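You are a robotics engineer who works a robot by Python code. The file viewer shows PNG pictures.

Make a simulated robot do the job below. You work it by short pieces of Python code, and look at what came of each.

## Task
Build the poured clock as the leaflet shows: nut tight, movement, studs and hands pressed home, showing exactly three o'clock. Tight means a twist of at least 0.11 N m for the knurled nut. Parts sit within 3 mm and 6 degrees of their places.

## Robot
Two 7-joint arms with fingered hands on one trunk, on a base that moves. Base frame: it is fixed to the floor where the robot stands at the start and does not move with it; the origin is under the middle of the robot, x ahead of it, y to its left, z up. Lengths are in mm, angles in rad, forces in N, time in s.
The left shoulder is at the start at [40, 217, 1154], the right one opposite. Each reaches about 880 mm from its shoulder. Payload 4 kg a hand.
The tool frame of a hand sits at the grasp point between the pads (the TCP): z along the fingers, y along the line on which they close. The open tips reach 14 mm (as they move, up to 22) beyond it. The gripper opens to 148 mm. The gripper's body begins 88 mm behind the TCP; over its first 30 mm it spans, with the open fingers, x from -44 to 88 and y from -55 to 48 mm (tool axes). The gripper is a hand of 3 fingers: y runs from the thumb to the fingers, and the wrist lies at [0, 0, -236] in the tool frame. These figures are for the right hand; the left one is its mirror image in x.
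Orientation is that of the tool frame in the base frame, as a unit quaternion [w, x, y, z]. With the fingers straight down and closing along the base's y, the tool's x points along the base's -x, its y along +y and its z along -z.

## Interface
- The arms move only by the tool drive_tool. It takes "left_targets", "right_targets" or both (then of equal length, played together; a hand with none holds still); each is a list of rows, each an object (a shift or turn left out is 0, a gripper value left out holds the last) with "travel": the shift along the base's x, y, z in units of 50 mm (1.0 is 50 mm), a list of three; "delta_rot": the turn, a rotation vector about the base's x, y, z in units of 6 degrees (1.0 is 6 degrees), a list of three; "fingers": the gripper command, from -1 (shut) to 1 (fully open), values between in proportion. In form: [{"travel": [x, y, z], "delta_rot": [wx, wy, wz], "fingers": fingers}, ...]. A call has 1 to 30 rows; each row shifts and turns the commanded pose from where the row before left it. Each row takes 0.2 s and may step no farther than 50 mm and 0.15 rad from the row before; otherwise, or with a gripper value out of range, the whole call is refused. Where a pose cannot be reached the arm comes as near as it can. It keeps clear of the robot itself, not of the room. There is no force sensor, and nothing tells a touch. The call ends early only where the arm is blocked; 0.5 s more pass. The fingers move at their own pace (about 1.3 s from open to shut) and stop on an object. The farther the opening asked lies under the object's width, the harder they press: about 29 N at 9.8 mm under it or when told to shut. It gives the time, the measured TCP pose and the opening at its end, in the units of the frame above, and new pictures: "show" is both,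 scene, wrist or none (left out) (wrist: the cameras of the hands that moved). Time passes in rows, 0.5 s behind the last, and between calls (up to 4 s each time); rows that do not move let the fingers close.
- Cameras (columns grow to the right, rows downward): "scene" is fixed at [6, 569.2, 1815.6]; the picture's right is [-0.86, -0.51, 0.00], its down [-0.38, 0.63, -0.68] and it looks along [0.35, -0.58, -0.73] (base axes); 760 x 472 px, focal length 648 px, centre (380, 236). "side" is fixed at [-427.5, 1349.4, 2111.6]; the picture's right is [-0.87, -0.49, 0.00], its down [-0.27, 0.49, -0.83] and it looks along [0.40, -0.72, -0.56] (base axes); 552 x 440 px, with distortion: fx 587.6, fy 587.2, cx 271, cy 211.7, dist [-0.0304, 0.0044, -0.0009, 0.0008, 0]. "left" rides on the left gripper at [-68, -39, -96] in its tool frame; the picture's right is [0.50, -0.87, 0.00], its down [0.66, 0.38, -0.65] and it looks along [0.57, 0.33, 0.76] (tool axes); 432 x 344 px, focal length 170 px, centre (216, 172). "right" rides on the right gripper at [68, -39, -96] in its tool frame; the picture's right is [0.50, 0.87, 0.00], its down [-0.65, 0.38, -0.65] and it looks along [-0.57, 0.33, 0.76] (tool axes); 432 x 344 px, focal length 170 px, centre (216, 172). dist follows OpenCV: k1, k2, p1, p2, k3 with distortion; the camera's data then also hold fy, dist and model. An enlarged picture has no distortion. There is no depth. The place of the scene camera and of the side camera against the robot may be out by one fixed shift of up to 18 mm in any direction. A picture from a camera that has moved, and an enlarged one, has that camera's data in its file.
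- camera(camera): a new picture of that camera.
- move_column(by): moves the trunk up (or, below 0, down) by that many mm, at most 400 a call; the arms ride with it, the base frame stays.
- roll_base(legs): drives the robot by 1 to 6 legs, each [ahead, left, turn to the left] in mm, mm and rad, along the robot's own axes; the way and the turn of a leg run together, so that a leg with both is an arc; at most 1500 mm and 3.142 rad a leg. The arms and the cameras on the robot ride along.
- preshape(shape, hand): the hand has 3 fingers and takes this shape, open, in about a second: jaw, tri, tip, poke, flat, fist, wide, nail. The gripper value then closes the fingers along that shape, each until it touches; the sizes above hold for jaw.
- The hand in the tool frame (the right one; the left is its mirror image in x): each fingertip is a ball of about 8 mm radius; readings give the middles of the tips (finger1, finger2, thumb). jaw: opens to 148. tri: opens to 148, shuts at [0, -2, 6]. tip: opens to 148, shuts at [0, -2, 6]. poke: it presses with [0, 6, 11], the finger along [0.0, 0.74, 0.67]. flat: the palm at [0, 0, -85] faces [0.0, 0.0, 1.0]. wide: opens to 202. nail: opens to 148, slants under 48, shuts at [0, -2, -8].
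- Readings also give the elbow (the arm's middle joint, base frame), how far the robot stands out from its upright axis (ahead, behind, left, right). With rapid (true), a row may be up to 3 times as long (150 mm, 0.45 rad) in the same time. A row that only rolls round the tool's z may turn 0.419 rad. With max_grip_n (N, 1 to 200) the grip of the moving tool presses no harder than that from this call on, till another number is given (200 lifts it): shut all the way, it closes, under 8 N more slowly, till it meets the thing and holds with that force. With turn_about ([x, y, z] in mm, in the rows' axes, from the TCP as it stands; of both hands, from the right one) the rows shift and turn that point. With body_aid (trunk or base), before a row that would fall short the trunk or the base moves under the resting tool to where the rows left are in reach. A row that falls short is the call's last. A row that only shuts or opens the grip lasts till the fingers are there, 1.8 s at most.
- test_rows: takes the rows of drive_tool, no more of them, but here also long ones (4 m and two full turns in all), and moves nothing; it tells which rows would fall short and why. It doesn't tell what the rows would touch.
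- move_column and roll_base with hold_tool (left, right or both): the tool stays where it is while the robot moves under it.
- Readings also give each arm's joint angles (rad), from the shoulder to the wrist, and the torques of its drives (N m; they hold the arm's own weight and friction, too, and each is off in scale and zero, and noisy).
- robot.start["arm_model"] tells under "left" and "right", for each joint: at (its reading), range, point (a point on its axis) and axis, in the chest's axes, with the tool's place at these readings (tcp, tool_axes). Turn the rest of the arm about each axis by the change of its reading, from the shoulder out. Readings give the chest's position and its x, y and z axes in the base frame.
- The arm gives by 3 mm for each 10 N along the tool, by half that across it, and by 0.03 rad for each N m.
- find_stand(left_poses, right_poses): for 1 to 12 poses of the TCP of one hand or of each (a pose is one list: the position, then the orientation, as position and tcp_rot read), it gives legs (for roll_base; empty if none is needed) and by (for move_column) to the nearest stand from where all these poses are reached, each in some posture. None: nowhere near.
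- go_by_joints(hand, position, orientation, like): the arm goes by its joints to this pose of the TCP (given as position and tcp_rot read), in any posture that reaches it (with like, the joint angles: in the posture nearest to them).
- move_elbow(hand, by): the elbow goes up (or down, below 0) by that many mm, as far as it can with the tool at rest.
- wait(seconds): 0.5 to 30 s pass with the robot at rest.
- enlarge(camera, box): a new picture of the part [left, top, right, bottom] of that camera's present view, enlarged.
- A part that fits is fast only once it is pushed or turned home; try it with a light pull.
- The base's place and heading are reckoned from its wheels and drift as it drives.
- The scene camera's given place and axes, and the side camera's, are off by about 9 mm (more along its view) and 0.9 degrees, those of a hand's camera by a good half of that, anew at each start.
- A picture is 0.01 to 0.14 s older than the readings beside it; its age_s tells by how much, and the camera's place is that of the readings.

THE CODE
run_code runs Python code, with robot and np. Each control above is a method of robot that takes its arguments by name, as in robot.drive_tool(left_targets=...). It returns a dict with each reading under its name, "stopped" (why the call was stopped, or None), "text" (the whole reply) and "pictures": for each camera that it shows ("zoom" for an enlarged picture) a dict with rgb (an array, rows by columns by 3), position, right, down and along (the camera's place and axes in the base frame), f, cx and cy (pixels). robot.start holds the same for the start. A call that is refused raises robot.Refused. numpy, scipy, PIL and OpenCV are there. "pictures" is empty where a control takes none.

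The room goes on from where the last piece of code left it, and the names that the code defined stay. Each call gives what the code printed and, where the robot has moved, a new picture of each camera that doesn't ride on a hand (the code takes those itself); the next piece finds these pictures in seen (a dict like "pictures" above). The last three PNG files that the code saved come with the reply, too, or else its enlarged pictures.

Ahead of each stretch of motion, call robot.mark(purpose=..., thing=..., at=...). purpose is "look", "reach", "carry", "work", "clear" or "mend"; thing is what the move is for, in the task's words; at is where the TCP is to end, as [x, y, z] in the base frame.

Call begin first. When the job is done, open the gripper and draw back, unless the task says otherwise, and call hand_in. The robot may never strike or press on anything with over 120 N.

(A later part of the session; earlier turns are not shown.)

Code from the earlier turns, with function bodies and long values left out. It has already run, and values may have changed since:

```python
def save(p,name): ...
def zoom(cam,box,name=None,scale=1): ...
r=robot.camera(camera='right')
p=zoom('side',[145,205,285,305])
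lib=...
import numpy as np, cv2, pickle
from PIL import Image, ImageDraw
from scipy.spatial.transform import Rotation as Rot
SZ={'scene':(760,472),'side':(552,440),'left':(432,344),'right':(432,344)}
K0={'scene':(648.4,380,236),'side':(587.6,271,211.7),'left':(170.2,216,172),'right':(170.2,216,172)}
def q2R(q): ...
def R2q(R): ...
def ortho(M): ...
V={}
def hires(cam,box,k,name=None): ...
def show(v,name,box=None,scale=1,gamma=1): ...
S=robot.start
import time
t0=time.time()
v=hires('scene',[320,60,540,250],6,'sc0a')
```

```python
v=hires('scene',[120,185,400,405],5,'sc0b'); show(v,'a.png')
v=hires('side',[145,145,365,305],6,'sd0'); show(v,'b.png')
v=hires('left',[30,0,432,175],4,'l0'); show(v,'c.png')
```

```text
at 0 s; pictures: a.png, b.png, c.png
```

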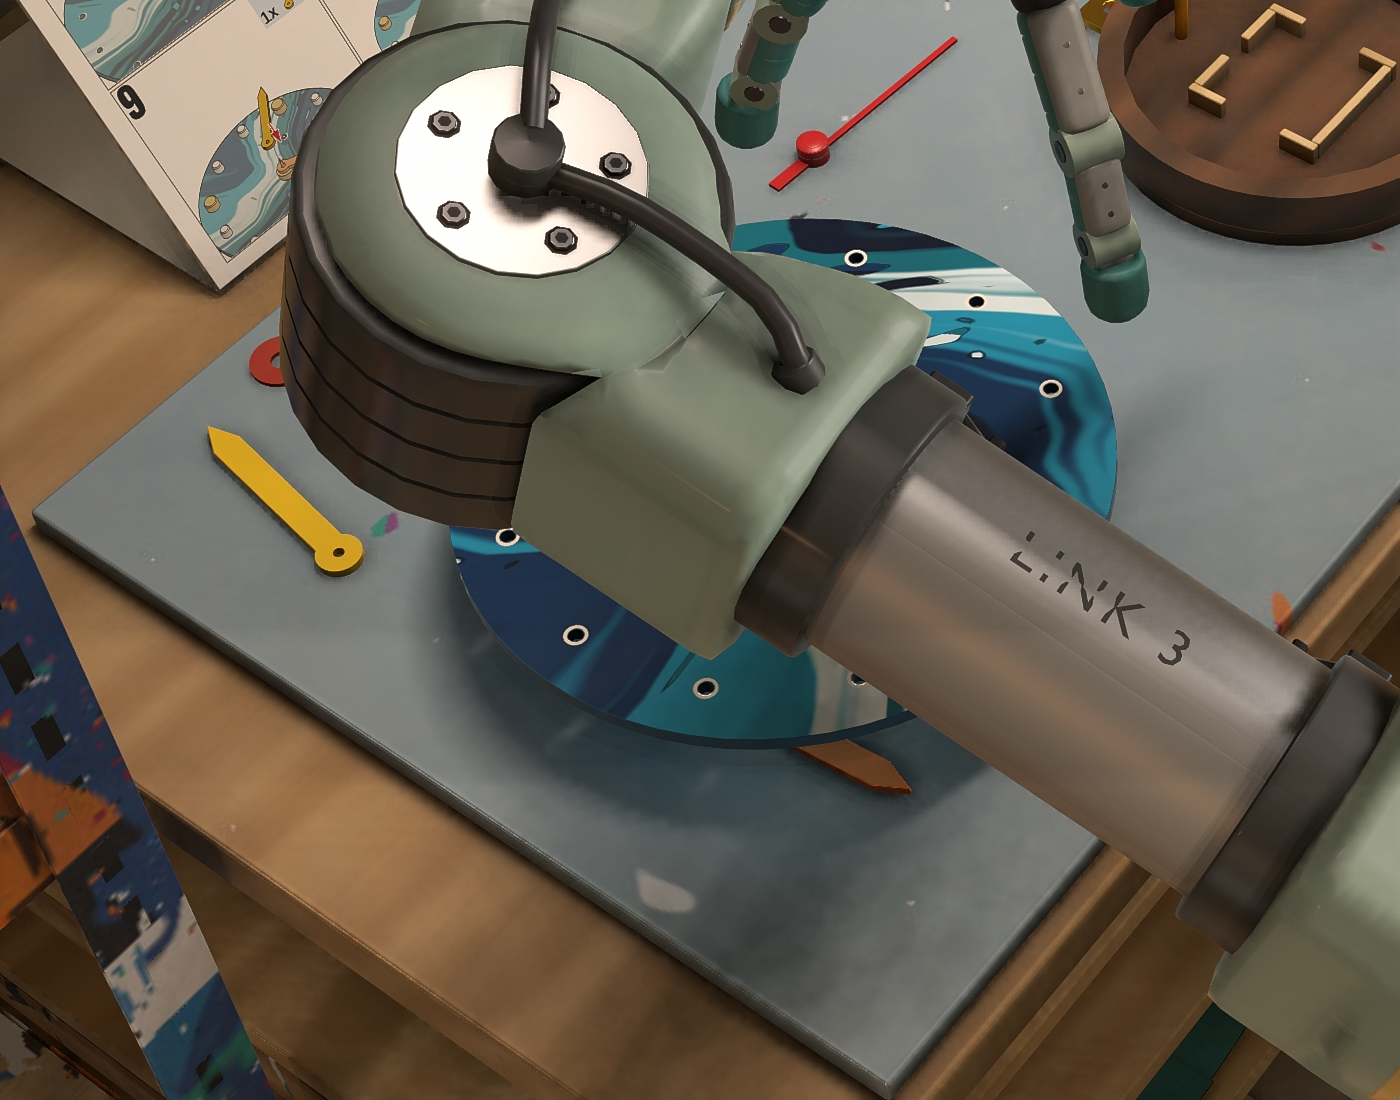

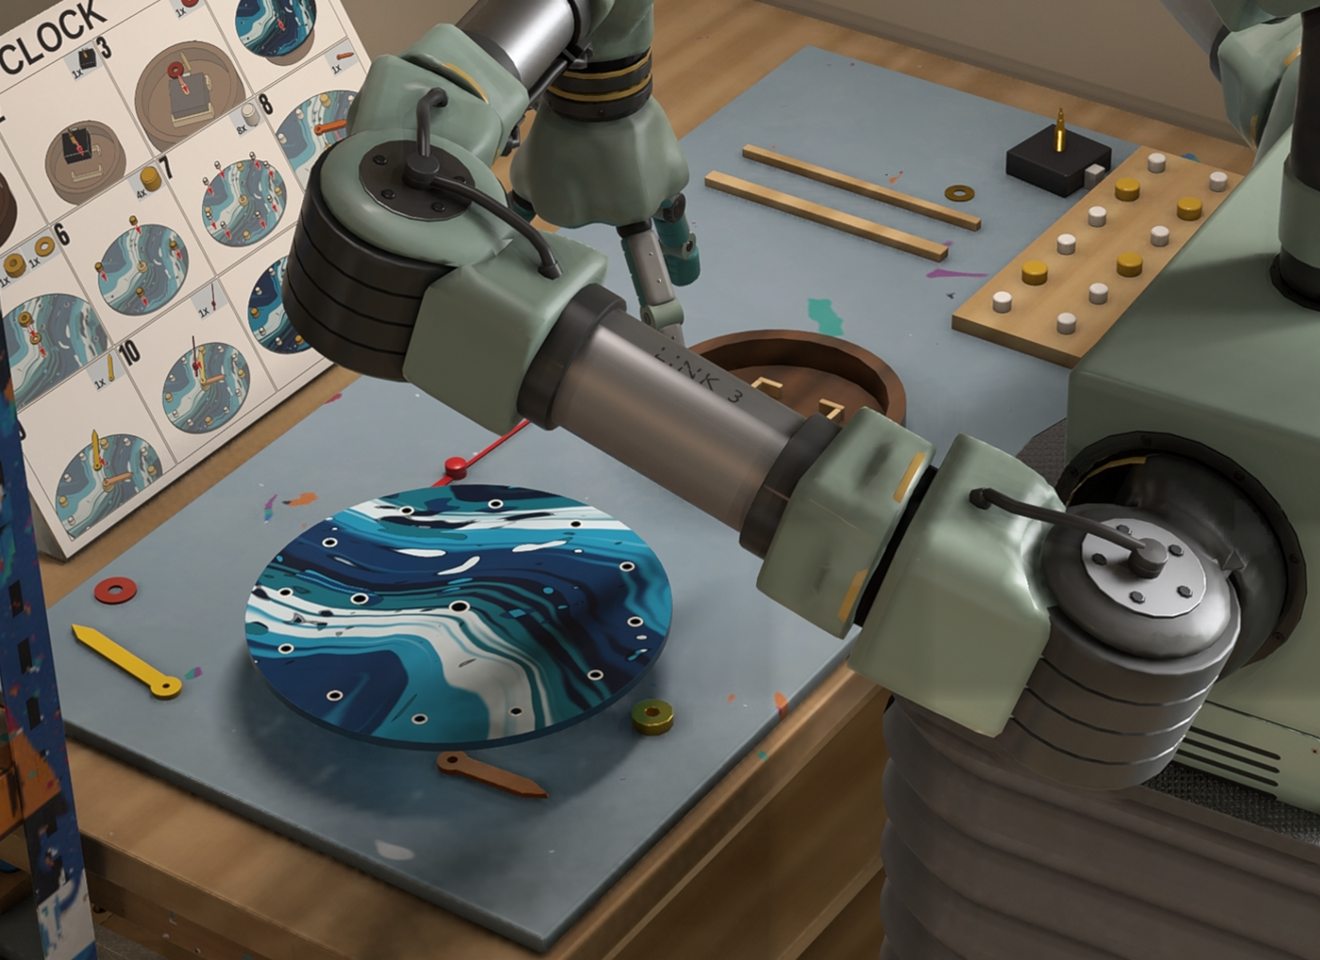

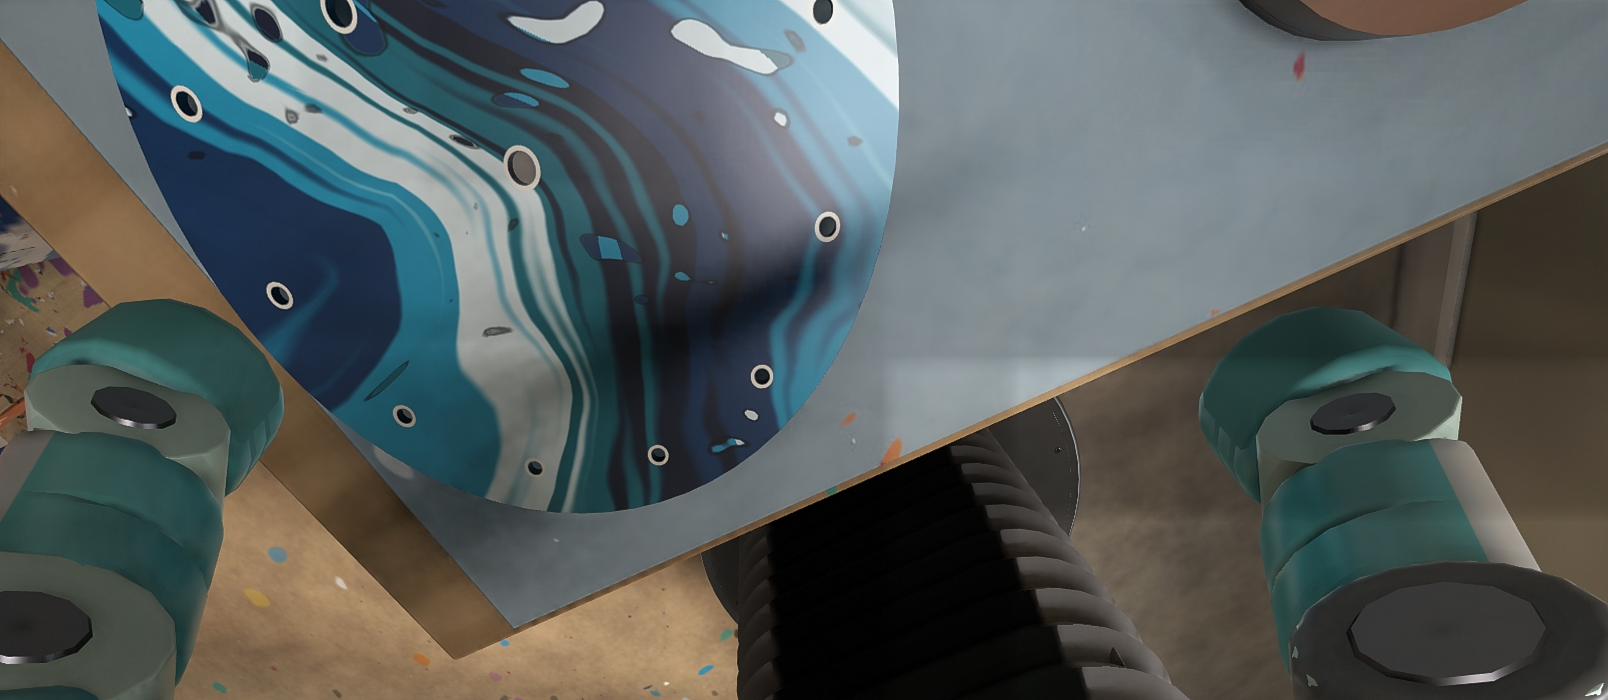

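```python
from scipy.optimize import least_squares
OBS={}
OBS['sd0']=dict(dc=(459,606),dp=(360,598),d12=(286,592),d1=(330,542),d2=(407,510),d3=(496,503),d4=(576,524),d5=(627,566),d6=(635,621),d7=(595,675),d8=(516,711),d9=(419,719),d10=(335,695),d11=(286,649),
 A0=(1002,298),A1=(1034,268),A2=(1066,239),A3=(1097,212),A4=(1127,185),A5=(1157,158),B0=(1066,319),B1=(1098,289),B2=(1129,260),B3=(1159,232),B4=(1189,204),B5=(1218,177),
 bw=(959,192),shaft=(1060,107),bA0=(952,317),rw=(115,589),nut=(652,711),sh=(455,463),mh=(166,686),mt=(72,624),ht=(548,796),matNL=(541,941),matFR=(808,45))
OBS['l0']=dict(dc=(521,167),dp=(339,11),d11=(186,103),d10=(279,295),d9=(404,415),d8=(535,467),d7=(658,455),d6=(762,376),d5=(827,227),d4=(823,9),red=(1299,66),ws1=(556,540),ws2=(1083,228),matNL=(514,627))
OBS['sc0b']=dict(d3=(855,258),d4=(976,301),d5=(1050,388),d9=(705,688),d10=(575,635),d11=(507,537),sh=(812,141),st=(955,39),sb=(773,187),mh=(339,552),mt=(209,427),ht=(911,790),ws1=(911,902),ws2=(1306,379),matNL=(887,1086))
OBS['sc0a']=dict(A0=(761,596),A1=(819,534),A2=(875,475),A3=(929,417),A4=(982,361),A5=(1033,307),B0=(874,647),B1=(930,583),B2=(986,522),B3=(1038,463),B4=(1090,405),B5=(1140,350),
 bw=(689,357),shaft=(874,212),bA0=(671,625),bB0=(895,727),bA5=(1007,275),bB5=(1217,360),pin=(217,737),red=(454,1046),matFR=(437,44),ws3=(643,676),ws4=(597,656),blk=(564,314))
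OBS['r0']=dict(dc=(1204,823),dp=(1164,861),d12=(1134,893),d1=(1077,876),d2=(1045,850),d3=(1054,815),d4=(1110,779),d5=(1191,753),d6=(1282,747),d7=(1349,763),d11=(1214,883),d10=(1288,864),d9=(1347,833),
 A0=(606,441),A1=(522,405),A2=(432,367),A3=(336,325),A4=(233,281),A5=(121,233),B0=(661,377),B1=(574,337),B2=(480,294),B3=(379,246),B4=(270,195),B5=(152,140),
 bw=(270,445),shaft=(109,417),bA0=(626,478),bB0=(736,352),bA5=(53,238),bB5=(109,43),pin=(799,699),rw=(1000,882),nut=(1304,674),sh=(883,777),st=(784,732),sb=(908,777),ht=(1367,714),red=(1007,558),ws2=(1124,587),ws4=(642,497),blk=(243,511))
CAL={c:np.zeros(6) for c in SZ}  # correction in camera frame: dC(3), dtheta(3)
def campose(v,cal=None,extra=None):
    c=(cal or CAL)[v['cam']]
    C=v['C']+v['R']@c[:3]; R=v['R']@Rot.from_rotvec(c[3:]).as_matrix()
    e=v.get('e') if extra is None else extra
    if e is not None:
        C=C+e[:3]; R=Rot.from_rotvec(e[3:]).as_matrix()@R
    return C,R
def proj(v,P,CR=None):
    C,R=CR or campose(v)
    q=(np.asarray(P,float)-C)@R
    return np.stack([v['cx']+v['f']*q[...,0]/q[...,2],v['cy']+v['f']*q[...,1]/q[...,2]],-1)
def ray(v,uv,CR=None):
    C,R=CR or campose(v)
    uv=np.asarray(uv,float)
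    d=np.stack([(uv[...,0]-v['cx'])/v['f'],(uv[...,1]-v['cy'])/v['f'],np.ones(uv.shape[:-1])],-1)@R.T
    return C,d/np.linalg.norm(d,axis=-1,keepdims=True)
def onz(v,uv,z):
    C,d=ray(v,uv); return C+d*((z-C[2])/d[...,2])[...,None]
def tri(lst):
    A=np.zeros((3,3));b=np.zeros(3)
    for v,uv in lst:
        C,d=ray(V[v] if isinstance(v,str) else v,uv); M=np.eye(3)-np.outer(d,d); A+=M;b+=M@C
    return np.linalg.solve(A,b)
names=sorted({n for o in OBS.values() for n in o})
L={n:tri([(k,o[n]) for k,o in OBS.items() if n in o]) for n in names}
cams=list(SZ)
groups={'dial':[n for n in names if n[0]=='d'],'stud':[n for n in names if n[0] in 'AB'],'mat':['red','ws1','ws2','ws4','blk','matNL','matFR'],'board':['bA0','bB0','bA5','bB5']}
names=[n for n in names if sum(n in o for o in OBS.values())>1]
def res(x):
    cal={c:x[6*i:6*i+6]*[1,1,1,.001,.001,.001] for i,c in enumerate(cams)}
    P=dict(zip(names,x[24:].reshape(-1,3)))
    out=[]
    for k,o in OBS.items():
        CR=campose(V[k],cal); ns=[n for n in o if n in P]
        out.append(((proj(V[k],np.array([P[n] for n in ns]),CR)-np.array([o[n] for n in ns]))/0.8).ravel())
    for c in cams:
        s=[10,10,12,.012,.012,.012] if c in('scene','side') else [3,3,3.5,.006,.006,.006]
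        out.append(cal[c]/s)
    for g,ns in groups.items():
        z=np.array([P[n][2] for n in ns]); out.append((z-z.mean())/0.3)
    return np.concatenate(out)
x0=np.concatenate([np.zeros(24),np.array([L[n] for n in names]).ravel()])
sol=least_squares(res,x0,loss='soft_l1')
for i,c in enumerate(cams): CAL[c]=sol.x[6*i:6*i+6]*[1,1,1,.001,.001,.001]; print(c,sol.x[6*i:6*i+6])
L=dict(zip(names,sol.x[24:].reshape(-1,3)))
print(np.sqrt(np.mean(sol.fun**2)))
for n in names: print(n,L[n],[ (k,np.round(np.linalg.norm(proj(V[k],L[n])-o[n]),1)) for k,o in OBS.items() if n in o and np.linalg.norm(proj(V[k],L[n])-o[n])>1.5])
print([round(np.linalg.norm(L['d%d'%i]-L['dc']),1) for i in range(1,13)], np.linalg.norm(L['dp']-L['dc']))
```

```text
scene [  6.13  -0.71 -12.14 -11.19  12.23  -7.09]
side [-0.66 -8.03 -3.32 -0.33 -7.3   4.96]
left [ 0.98 -0.24  3.46 -0.1  -1.99 -5.04]
right [-0.57  1.96  1.05  1.69 -4.45 12.64]
0.7635533069432862
A0 [ 429.73 -489.36  837.09] []
A1 [ 426.85 -533.96  837.16] []
A2 [ 423.86 -578.37  837.17] []
A3 [ 420.84 -622.81  837.12] []
A4 [ 417.75 -667.05  837.23] []
A5 [ 414.73 -711.58  837.28] []
B0 [ 380.08 -485.84  837.08] []
B1 [ 377.36 -530.34  837.17] []
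B2 [ 374.29 -574.93  837.24] []
B3 [ 371.53 -619.49  837.  ] []
B4 [ 368.41 -664.13  837.13] []
B5 [ 365.37 -708.52  837.12] []
bA0 [ 455.86 -465.73  828.18] [('sd0', np.float64(1.6)), ('r0', np.float64(2.0))]
bA5 [ 437.49 -737.84  828.3 ] [('r0', np.float64(3.2))]
bB0 [ 357.51 -459.33  827.88] []
bB5 [ 339.05 -731.33  828.03] []
blk [ 590.74 -628.6   817.65] []
bw [ 531.63 -628.95  818.52] []
d1 [641.29  -5.06 869.35] []
d10 [554.11 114.26 869.45] []
d11 [603.4   92.63 869.3 ] []
d12 [636.45  46.88 869.32] [('sd0', np.float64(2.0)), ('r0', np.float64(6.0))]
d2 [619.45 -54.88 869.27] []
d3 [575.76 -86.03 869.27] []
d4 [521.79 -91.74 869.39] [('r0', np.float64(3.5))]
d5 [472.49 -69.77 869.39] []
d6 [440.77 -26.45 869.36] []
d7 [434.9   27.35 869.27] []
d8 [456.87  76.44 869.36] []
d9 [500.49 108.49 869.36] []
dc [538.07  11.23 869.37] [('r0', np.float64(1.5))]
dp [593.11  32.82 869.38] []
ht [434.98  81.76 820.57] []
matFR [ 736.27 -774.55  817.7 ] []
matNL [375.3  181.11 817.39] [('sd0', np.float64(2.3))]
mh [683.91 107.64 821.61] []
mt [769.27  87.69 822.18] []
nut [418.01  -5.5  826.18] []
pin [ 556.72 -298.47  853.88] []
red [ 423.46 -240.61  817.69] []
rw [769.73  45.88 820.47] []
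sb [ 658.93 -134.54  819.84] [('r0', np.float64(1.5))]
sh [ 656.54 -160.    826.59] []
shaft [ 482.86 -691.59  871.52] []
st [ 645.05 -249.63  819.75] []
ws1 [409.11 118.83 817.97] []
ws2 [ 412.16 -162.01  817.86] []
ws4 [ 476.91 -446.05  817.71] []
[np.float64(104.5), np.float64(104.8), np.float64(104.3), np.float64(104.2), np.float64(104.2), np.float64(104.3), np.float64(104.4), np.float64(104.1), np.float64(104.3), np.float64(104.3), np.float64(104.4), np.float64(104.6)] 59.12838396228813
at 0 s; pictures: none, as the robot has not moved
```

```python
def plan(v,z,cx,cy,half,res_=0.25,grid=10,gamma=1,hy=None):
    """top view on plane z: image up=+x, image left=+y"""
    hy=hy or half
    n=int(2*half/res_); m=int(2*hy/res_)
    X=cx+half-(np.arange(n)+.5)*res_; Y=cy+hy-(np.arange(m)+.5)*res_
    P=np.stack([np.repeat(X[:,None],m,1),np.repeat(Y[None,:],n,0),np.full((n,m),float(z))],-1)
    uv=proj(v,P).astype(np.float32)-.5
    im=cv2.remap(v['rgb'],uv[...,0],uv[...,1],cv2.INTER_CUBIC)
    if gamma!=1: im=(255*(im/255.)**gamma).astype(np.uint8)
    if grid:
        ov=im.copy()
        for x in np.arange(np.ceil((cx-half)/grid)*grid,cx+half,grid):
            r=int((cx+half-x)/res_); cv2.line(ov,(0,r),(m,r),(255,255,255),1); cv2.putText(im,'%d'%x,(2,r-2),0,0.4,(255,255,0),1)
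        for y in np.arange(np.ceil((cy-hy)/grid)*grid,cy+hy,grid):
            c=int((cy+hy-y)/res_); cv2.line(ov,(c,0),(c,n),(255,255,255),1); cv2.putText(im,'%d'%y,(c+2,12),0,0.4,(255,255,0),1)
        im=cv2.addWeighted(im,0.75,ov,0.25,0)
    return im
def T(*a): return tri([(a[i],a[i+1]) for i in range(0,len(a),2)])
show(V['r0'],'a.png',box=[690,480,1040,740],scale=4,gamma=0.7)
show(V['r0'],'b.png',box=[40,240,320,480],scale=4,gamma=0.6)
show(V['sc0a'],'c.png',box=[650,190,980,400],scale=4,gamma=0.6)
```

```text
at 0 s; pictures: a.png, b.png, c.png
```

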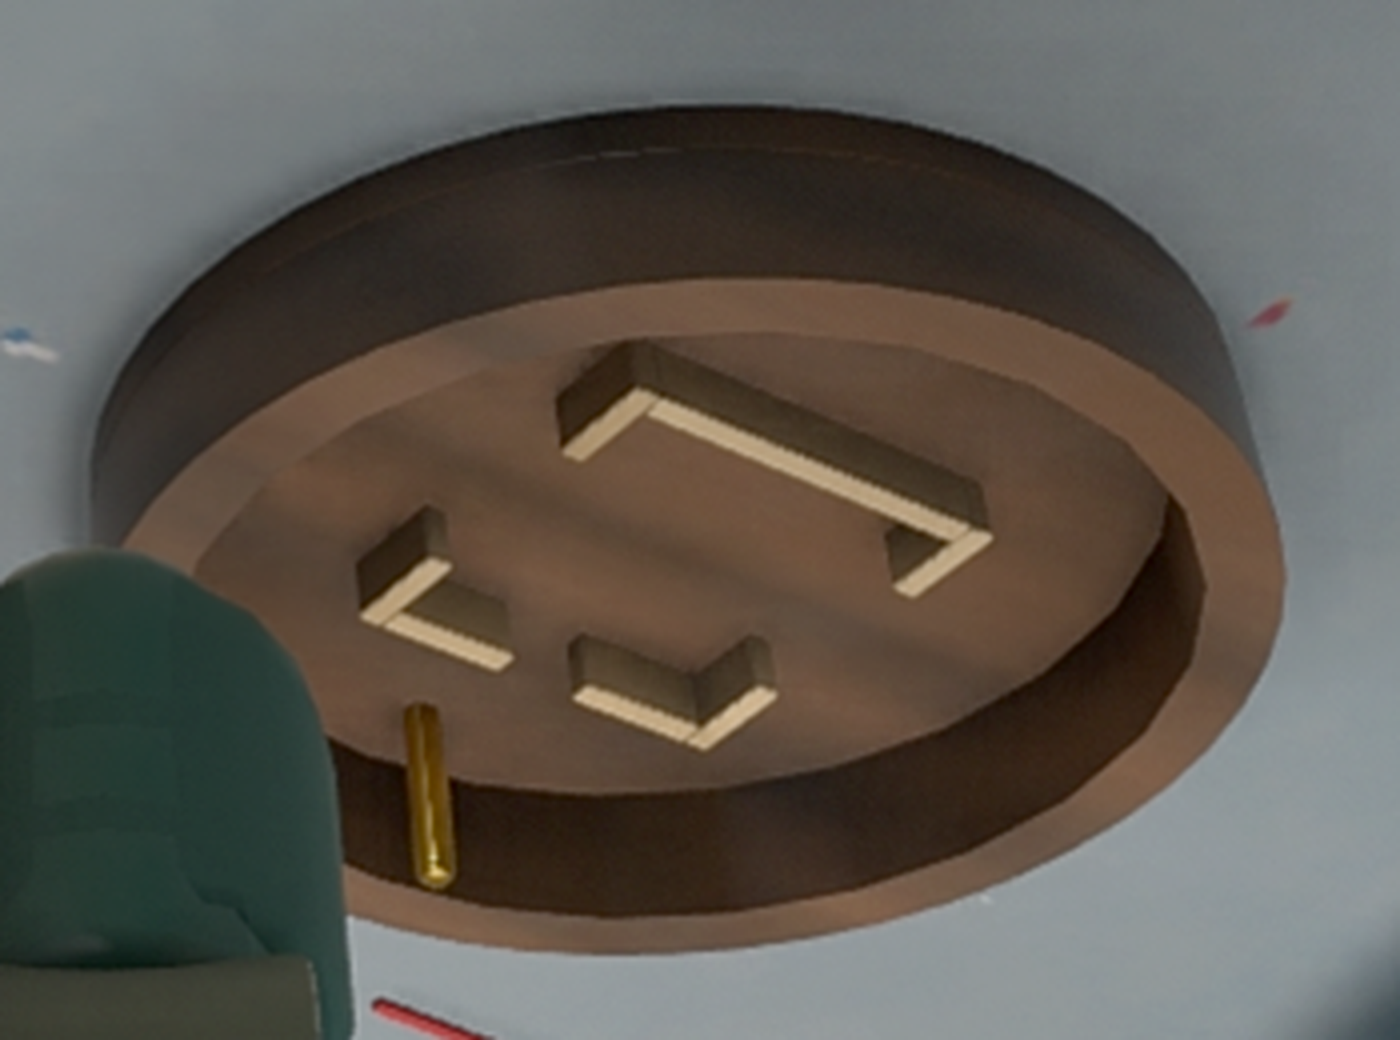

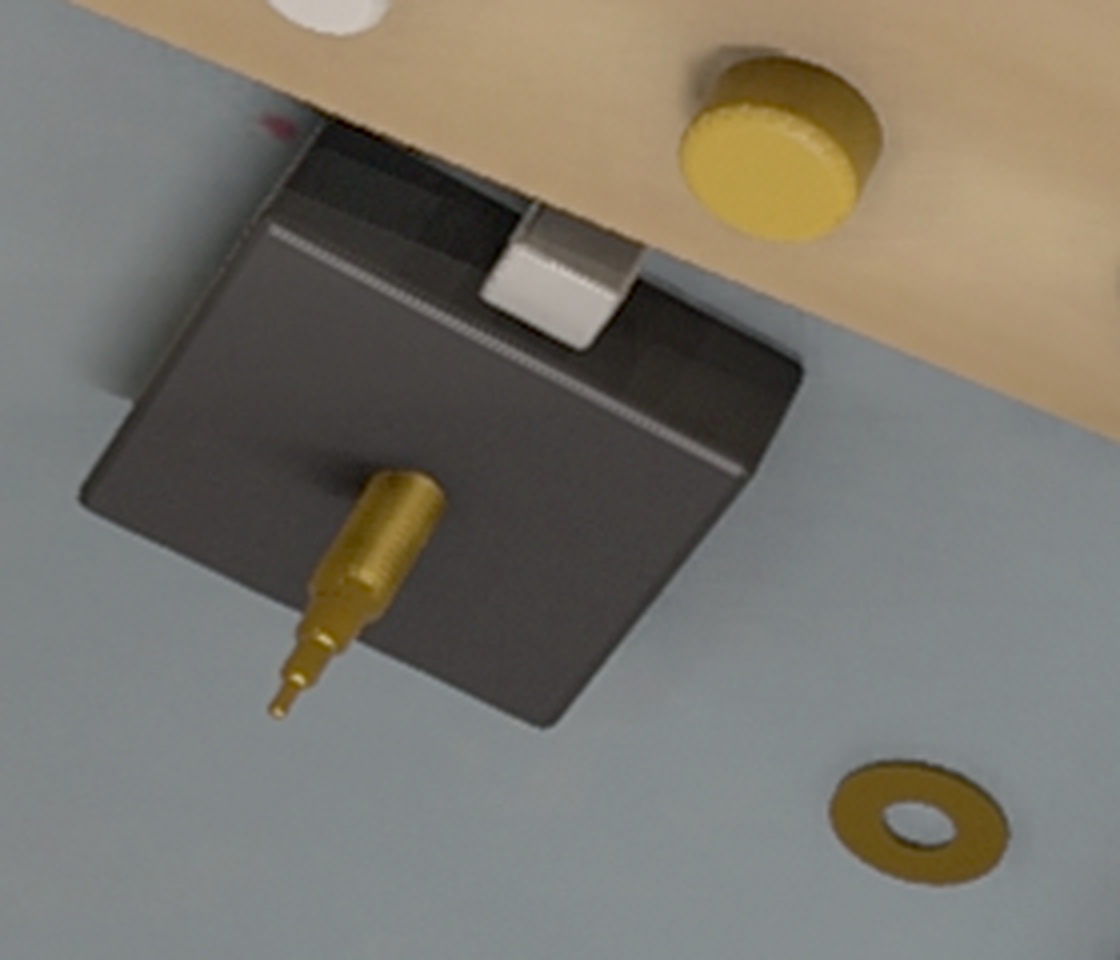

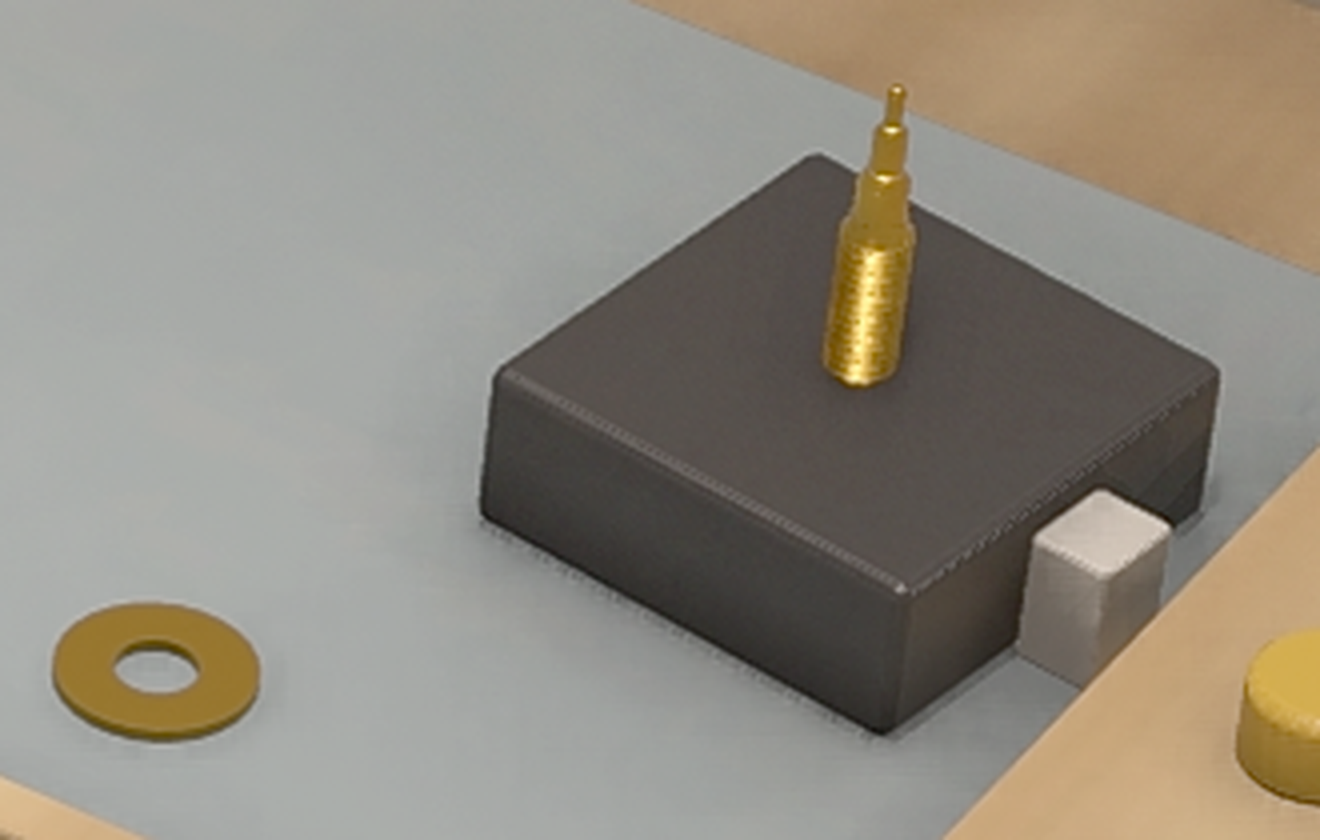

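```python
rb=lambda u,v:(40+u/4,240+v/4); sc=lambda u,v:(650+u/4,190+v/4); ra=lambda u,v:(690+u/4,480+v/4)
mc=[T('r0',rb(78,497),'sc0a',sc(815,150)),T('r0',rb(547,732),'sc0a',sc(492,372)),T('r0',rb(750,474),'sc0a',sc(907,594)),T('r0',rb(268,225),'sc0a',sc(1225,368))]
mc=np.array(mc); print(mc, mc.mean(0), [np.linalg.norm(mc[i]-mc[i-1]) for i in range(4)])
for i in range(4):
    d=mc[i]-mc[i-1]; print(np.degrees(np.arctan2(d[1],d[0])))
def zon(v,uv,xy):
    C,d=ray(V[v] if isinstance(v,str) else v,uv); t=((np.array(xy)-C[:2])@d[:2])/(d[:2]@d[:2]); return C+t*d
ax=L['shaft'][:2]
for nm,uv in dict(tip=(897,84),s1=(891,132),s2=(884,185),s3=(877,230),base=(860,362)).items(): print(nm,zon('sc0a',sc(*uv),ax))
print('bottom',zon('sc0a',sc(882,738),mc[2][:2]))
dist=np.linalg.norm(campose(V['sc0a'])[0]-L['shaft']); px=dist/V['sc0a']['f']/4; print('mm/px',px, 'thread',76*px,'hour',52*px,'min',35*px,'sec',19*px,'washer',208*px,86*px)
print('key',T('r0',rb(560,295),'sc0a',sc(1102,535)))
show(V['sc0a'],'a.png',box=[180,700,520,980],scale=4,gamma=0.8)
Image.fromarray(plan(V['sd0'],869.4,538,11,140,0.3)).save('b.png')
Image.fromarray(plan(V['sc0a'],843,497,-298,100,0.2)).save('c.png')
```

```text
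[[ 503.12 -723.7   836.26]
 [ 515.16 -670.58  836.71]
 [ 461.76 -658.92  837.22]
 [ 449.74 -710.69  837.85]] [ 482.44 -690.97  837.01] [np.float64(54.970928615171346), np.float64(54.47393970902126), np.float64(54.66684537226657), np.float64(53.14706267600897)]
-13.700591492891146
77.23054090431734
167.68801230733368
-103.06934485932643
tip [ 482.62 -691.68  872.  ]
s1 [ 482.57 -691.7   866.04]
s2 [ 482.56 -691.7   859.41]
s3 [ 482.65 -691.67  853.74]
base [ 482.58 -691.7   836.98]
bottom [ 461.98 -658.83  817.99]
mm/px 0.10644450080947873 thread 8.089782061520383 hour 5.535114042092894 min 3.7255575283317555 sec 2.0224455153800958 washer 22.140456168371575 9.154227069615171
key [ 450.27 -683.19  833.16]
at 0 s; pictures: a.png, b.png, c.png
```

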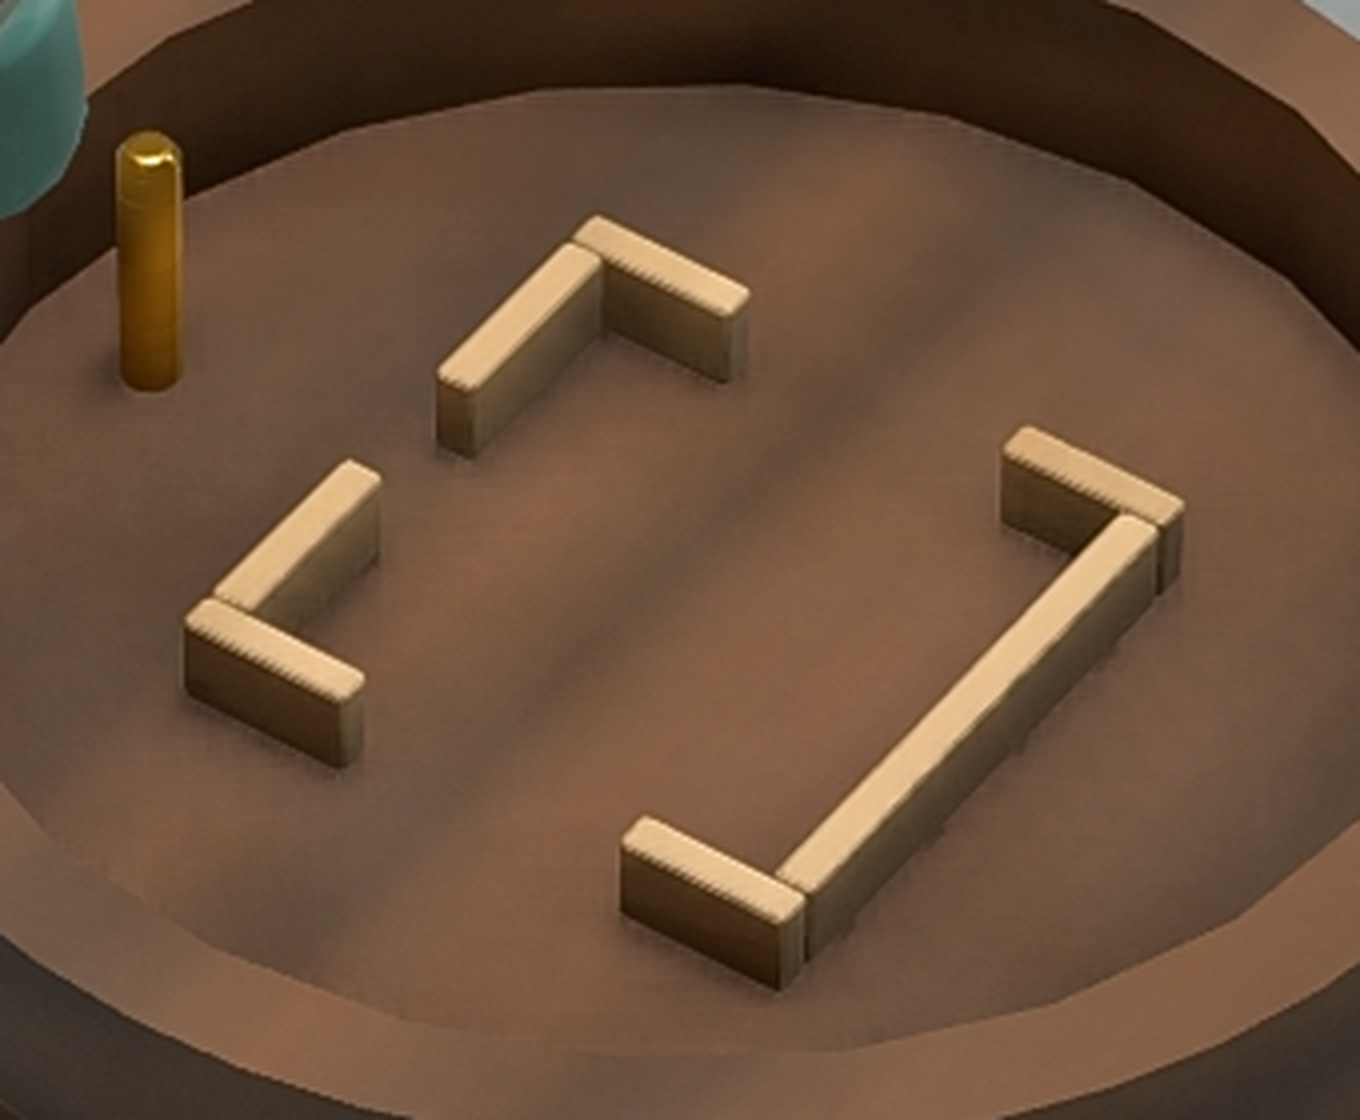

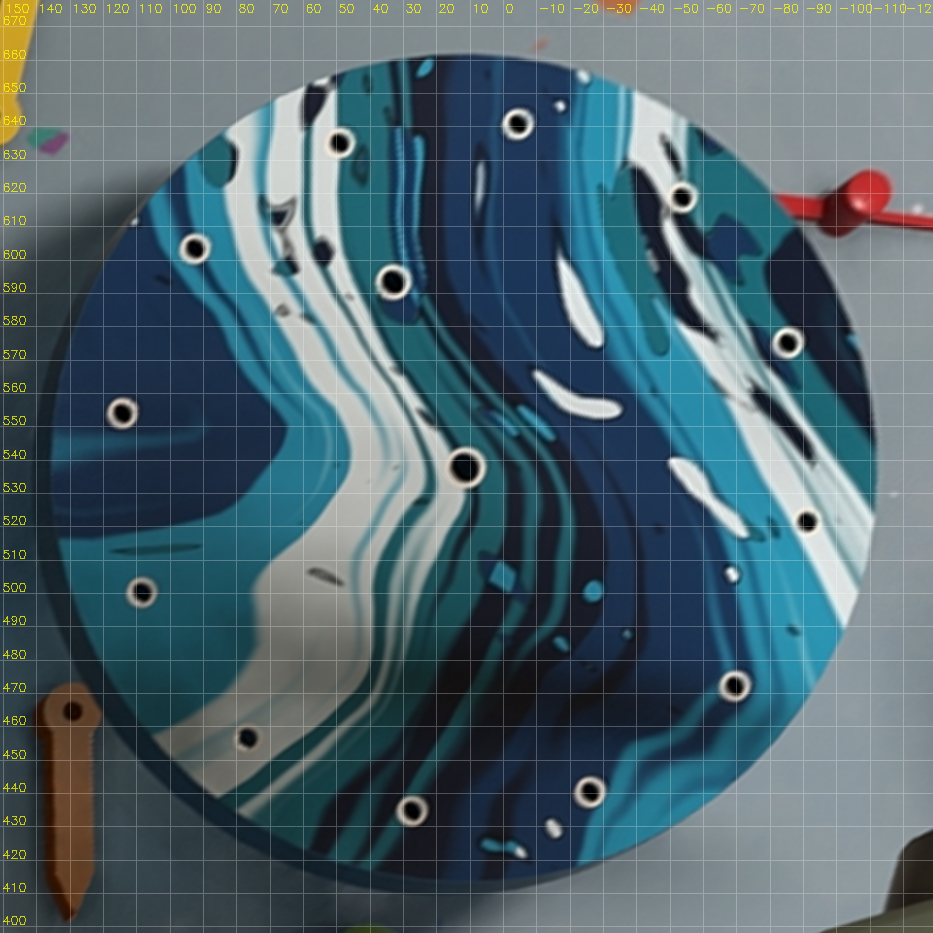

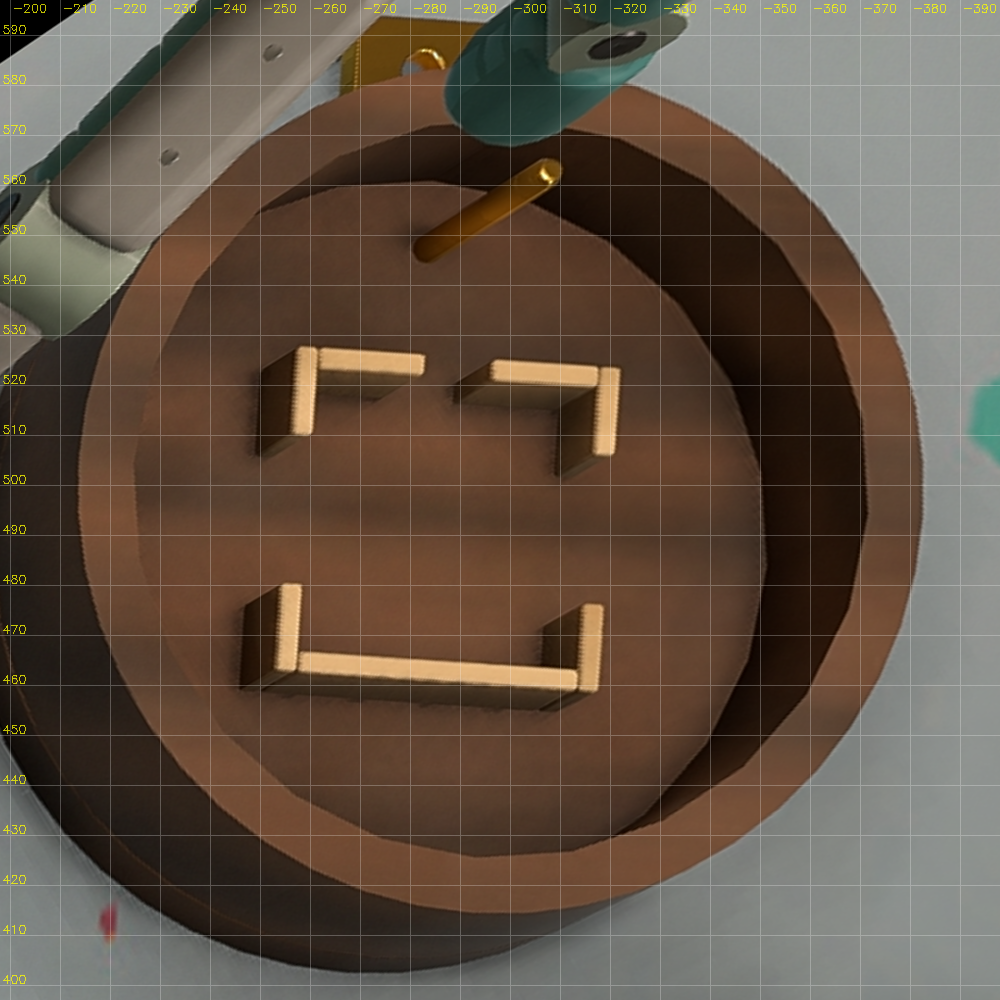

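```python
s2=lambda u,v:(180+u/4,700+v/4)
hc=np.array([T('r0',ra(357,617),'sc0a',s2(598,213)),T('r0',ra(707,752),'sc0a',s2(181,620)),T('r0',ra(995,536),'sc0a',s2(783,926)),T('r0',ra(645,386),'sc0a',s2(1188,503))])
print(hc,hc.mean(0))
for i in range(4):
    d=hc[i]-hc[i-1]; print(np.linalg.norm(d),np.degrees(np.arctan2(d[1],d[0])))
print('floor',zon('sc0a',s2(782,993),hc[2][:2]),T('r0',ra(422,712),'sc0a',s2(151,372)))
print('wall',onz(V['sc0a'],(500,2),812),onz(V['sc0a'],(1190,272),812))
print('table edge',onz(V['sc0a'],(1280,440),812),onz(V['sc0a'],(690,1135),812),onz(V['l0'],(455,658),812))
print('leaflet foot',onz(V['sc0b'],(220,293),812),onz(V['sd0'],(68,562),812),onz(V['r0'],(510,762),812),onz(V['r0'],(938,884),812))
v=hires('right',[230,0,432,200],3,'r0b'); show(v,'a.png',scale=1.5,gamma=0.6)
v=hires('side',[140,200,460,440],3,'sd0b'); show(v,'b.png',gamma=0.7)
v=hires('scene',[530,0,700,130],5,'sc0c'); show(v,'c.png',gamma=0.7,scale=1.3)
```

```text
[[ 527.46 -329.23  835.75]
 [ 531.92 -263.73  836.14]
 [ 466.79 -259.59  835.44]
 [ 461.92 -324.12  835.77]] [ 497.02 -294.17  835.77]
65.74589709902278 -4.453948871362423
65.65194607419949 86.10560734861161
65.26696462584133 176.36863394369436
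64.7117679034289 -94.31963080482178
floor [ 466.57 -259.72  826.46] [ 556.74 -298.19  826.07]
wall [ 732.83 -827.7   812.  ] [ 377.68 -803.03  812.  ]
table edge [ 301.8  -715.65  812.  ] [ 335.35 -251.36  812.  ] [373.63 234.07 812.  ]
leaflet foot [823.22  27.21 812.  ] [821.    28.95 812.  ] [ 789.17 -393.29  812.  ] [813.16  16.14 812.  ]
at 0 s; pictures: a.png, b.png, c.png
```

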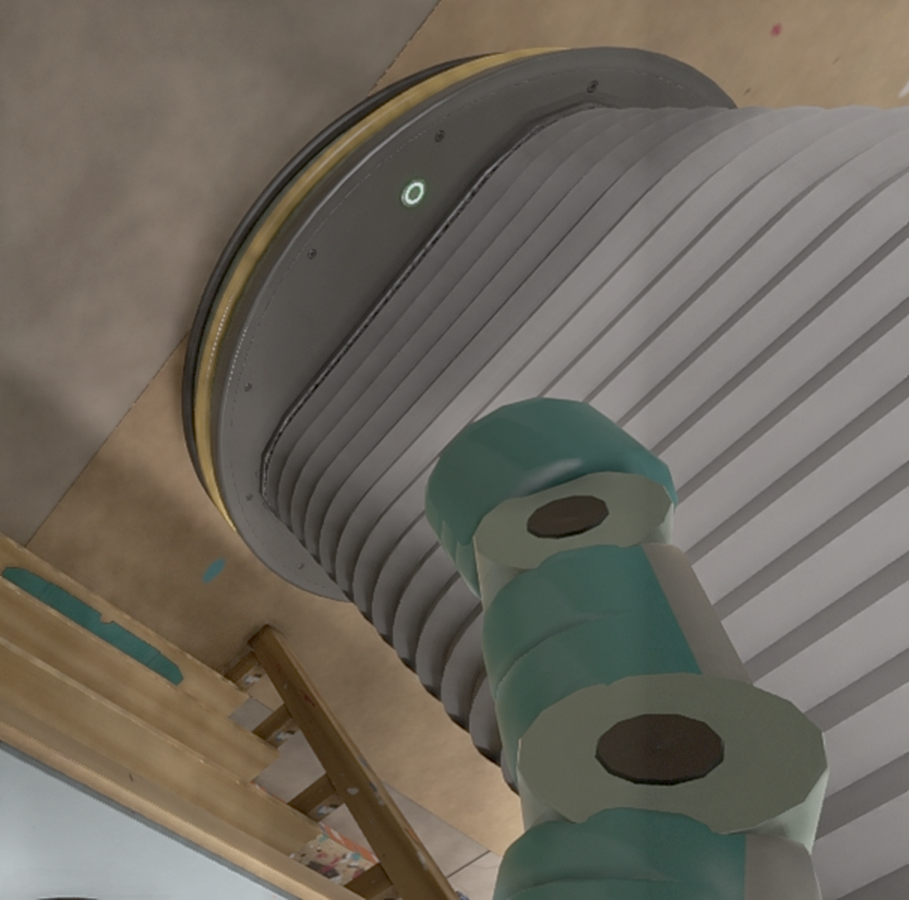

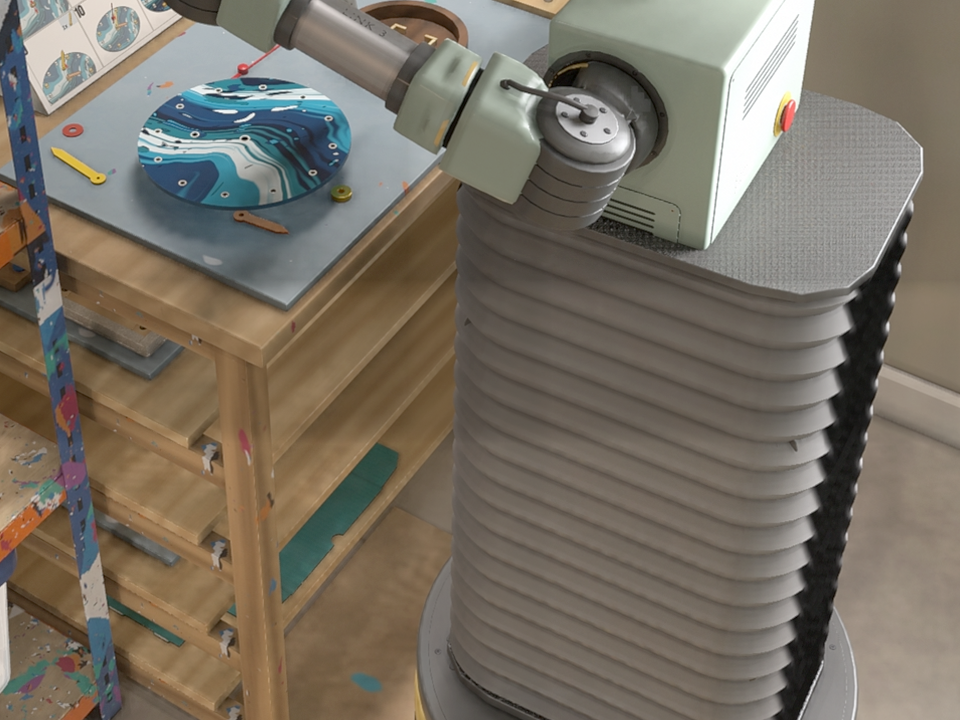

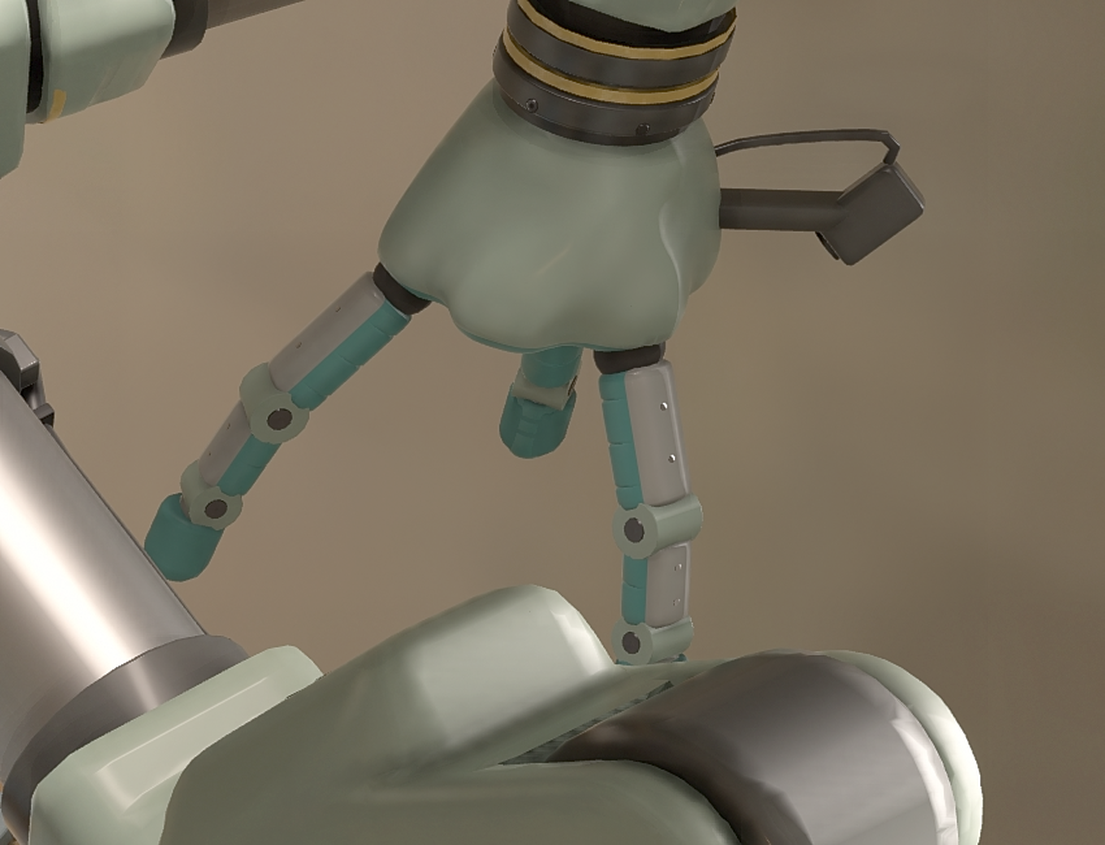

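```python
AM=robot.start['arm_model']
def Rz(a): return Rot.from_rotvec([0,0,a]).as_matrix()
RD=np.diag([-1.,1,-1])
def down(yaw): return Rz(np.radians(yaw))@RD
def fk(h,q,base=(0,0,0),cz=1156.7):
    m=AM[h]; R=np.eye(3); t=np.zeros(3); pts=[];axs=[]
    for i in range(7):
        p=np.array(m['point'][i]);a=np.array(m['axis'][i]);a=a/np.linalg.norm(a)
        pts.append(R@p+t);axs.append(R@a)
        Ri=Rot.from_rotvec(a*(q[i]-m['at'][i])).as_matrix()
        t=R@(p-Ri@p)+t; R=R@Ri
    P=R@np.array(m['tcp'])+t; Rt=R@ortho(np.array(m['tool_axes']).T)
    B=Rz(base[2]); o=np.array([base[0],base[1],cz])+B@np.array([3.5,-1.5,0])
    return B@P+o,B@Rt,np.array(pts)@B.T+o,np.array(axs)@B.T
def ik(h,P,R,q0,base,cz=1156.7,it=60):
    q=np.array(q0,float); rg=np.array(AM[h]['range'])
    for _ in range(it):
        p,r,pts,axs=fk(h,q,base,cz)
        e=np.r_[(P-p)/300,Rot.from_matrix(R@r.T).as_rotvec()]
        if np.linalg.norm(e)<1e-4: break
        J=np.vstack([np.cross(axs,p-pts).T/300,axs.T])
        dq=J.T@np.linalg.solve(J@J.T+1e-4*np.eye(6),e)
        dq*=min(1,0.3/np.abs(dq).max())
        q=np.clip(q+dq,rg[:,0],rg[:,1])
    return q,np.linalg.norm(e)
print('post',T('sc0b',(130,800),'sd0',(45,700)), onz(V['sc0b'],(130,800),900),onz(V['sc0b'],(130,800),1000))
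# shelf post: intersect the two image planes of its right edge
def plane_of(v,a,b):
    C,d1=ray(v,a);_,d2=ray(v,b);n=np.cross(d1,d2);n/=np.linalg.norm(n);return n,n@C
n1,c1=plane_of(V['sc0b'],(0,487),(265,1100)); n2,c2=plane_of(V['sd0'],(5,360),(90,950))
for z in(800,1000,1200): print(np.linalg.solve(np.array([n1[:2],n2[:2]]),[c1-n1[2]*z,c2-n2[2]*z]))
tg={'right':[(483,-691,850),(532,-629,822),(497,-294,860),(415,-712,835),(365,-708,835),(602,-301,865),(392,-287,865),(590,-249,865),(657,-160,825)],
    'left':[(770,46,822),(684,108,822),(500,88,822),(418,-5,822),(657,-160,822),(497,-294,865)]}
for base in[(40,-200,np.radians(-20)),(40,-200,np.radians(-25)),(42,-160,np.radians(-25)),(42,-160,np.radians(-20))]:
    print(base)
    for h in tg:
        sh=fk(h,AM[h]['at'],base)[2][1]
        print(h,sh,[int(np.linalg.norm(np.array(p)+[0,0,236]-sh)) for p in tg[h]])
print(robot.find_stand(left_poses=[list(p)+[0,0,1,0] for p in tg['left']],right_poses=[list(p)+[0,0,1,0] for p in tg['right']])['text'])
```

```text
post [597.08 279.93 958.54] [619.75 257.53 900.  ] [ 552.4  291.6 1000. ]
[642.12 245.5 ]
[644.35 241.17]
[646.58 236.83]
(40, -200, np.float64(-0.3490658503988659))
right [   3.47 -417.31 1154.7 ] [556, 577, 512, 513, 471, 612, 413, 612, 708]
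left [ 151.6   -10.33 1154.2 ] [628, 553, 374, 283, 535, 450]
(40, -200, np.float64(-0.4363323129985824))
right [ -15.33 -413.3  1154.7 ] [574, 596, 529, 530, 488, 629, 429, 629, 724]
left [ 167.71  -20.78 1154.2 ] [613, 540, 362, 268, 517, 431]
(42, -160, np.float64(-0.4363323129985824))
right [ -13.33 -373.3  1154.7 ] [593, 610, 519, 552, 512, 621, 417, 618, 709]
left [ 169.71   19.22 1154.2 ] [608, 530, 350, 267, 528, 456]
(42, -160, np.float64(-0.3490658503988659))
right [   5.47 -377.31 1154.7 ] [575, 591, 501, 535, 495, 603, 400, 600, 693]
left [ 153.6    29.67 1154.2 ] [624, 544, 364, 283, 546, 474]
legs: None
by: None
at 0 s; pictures: scene, side
```

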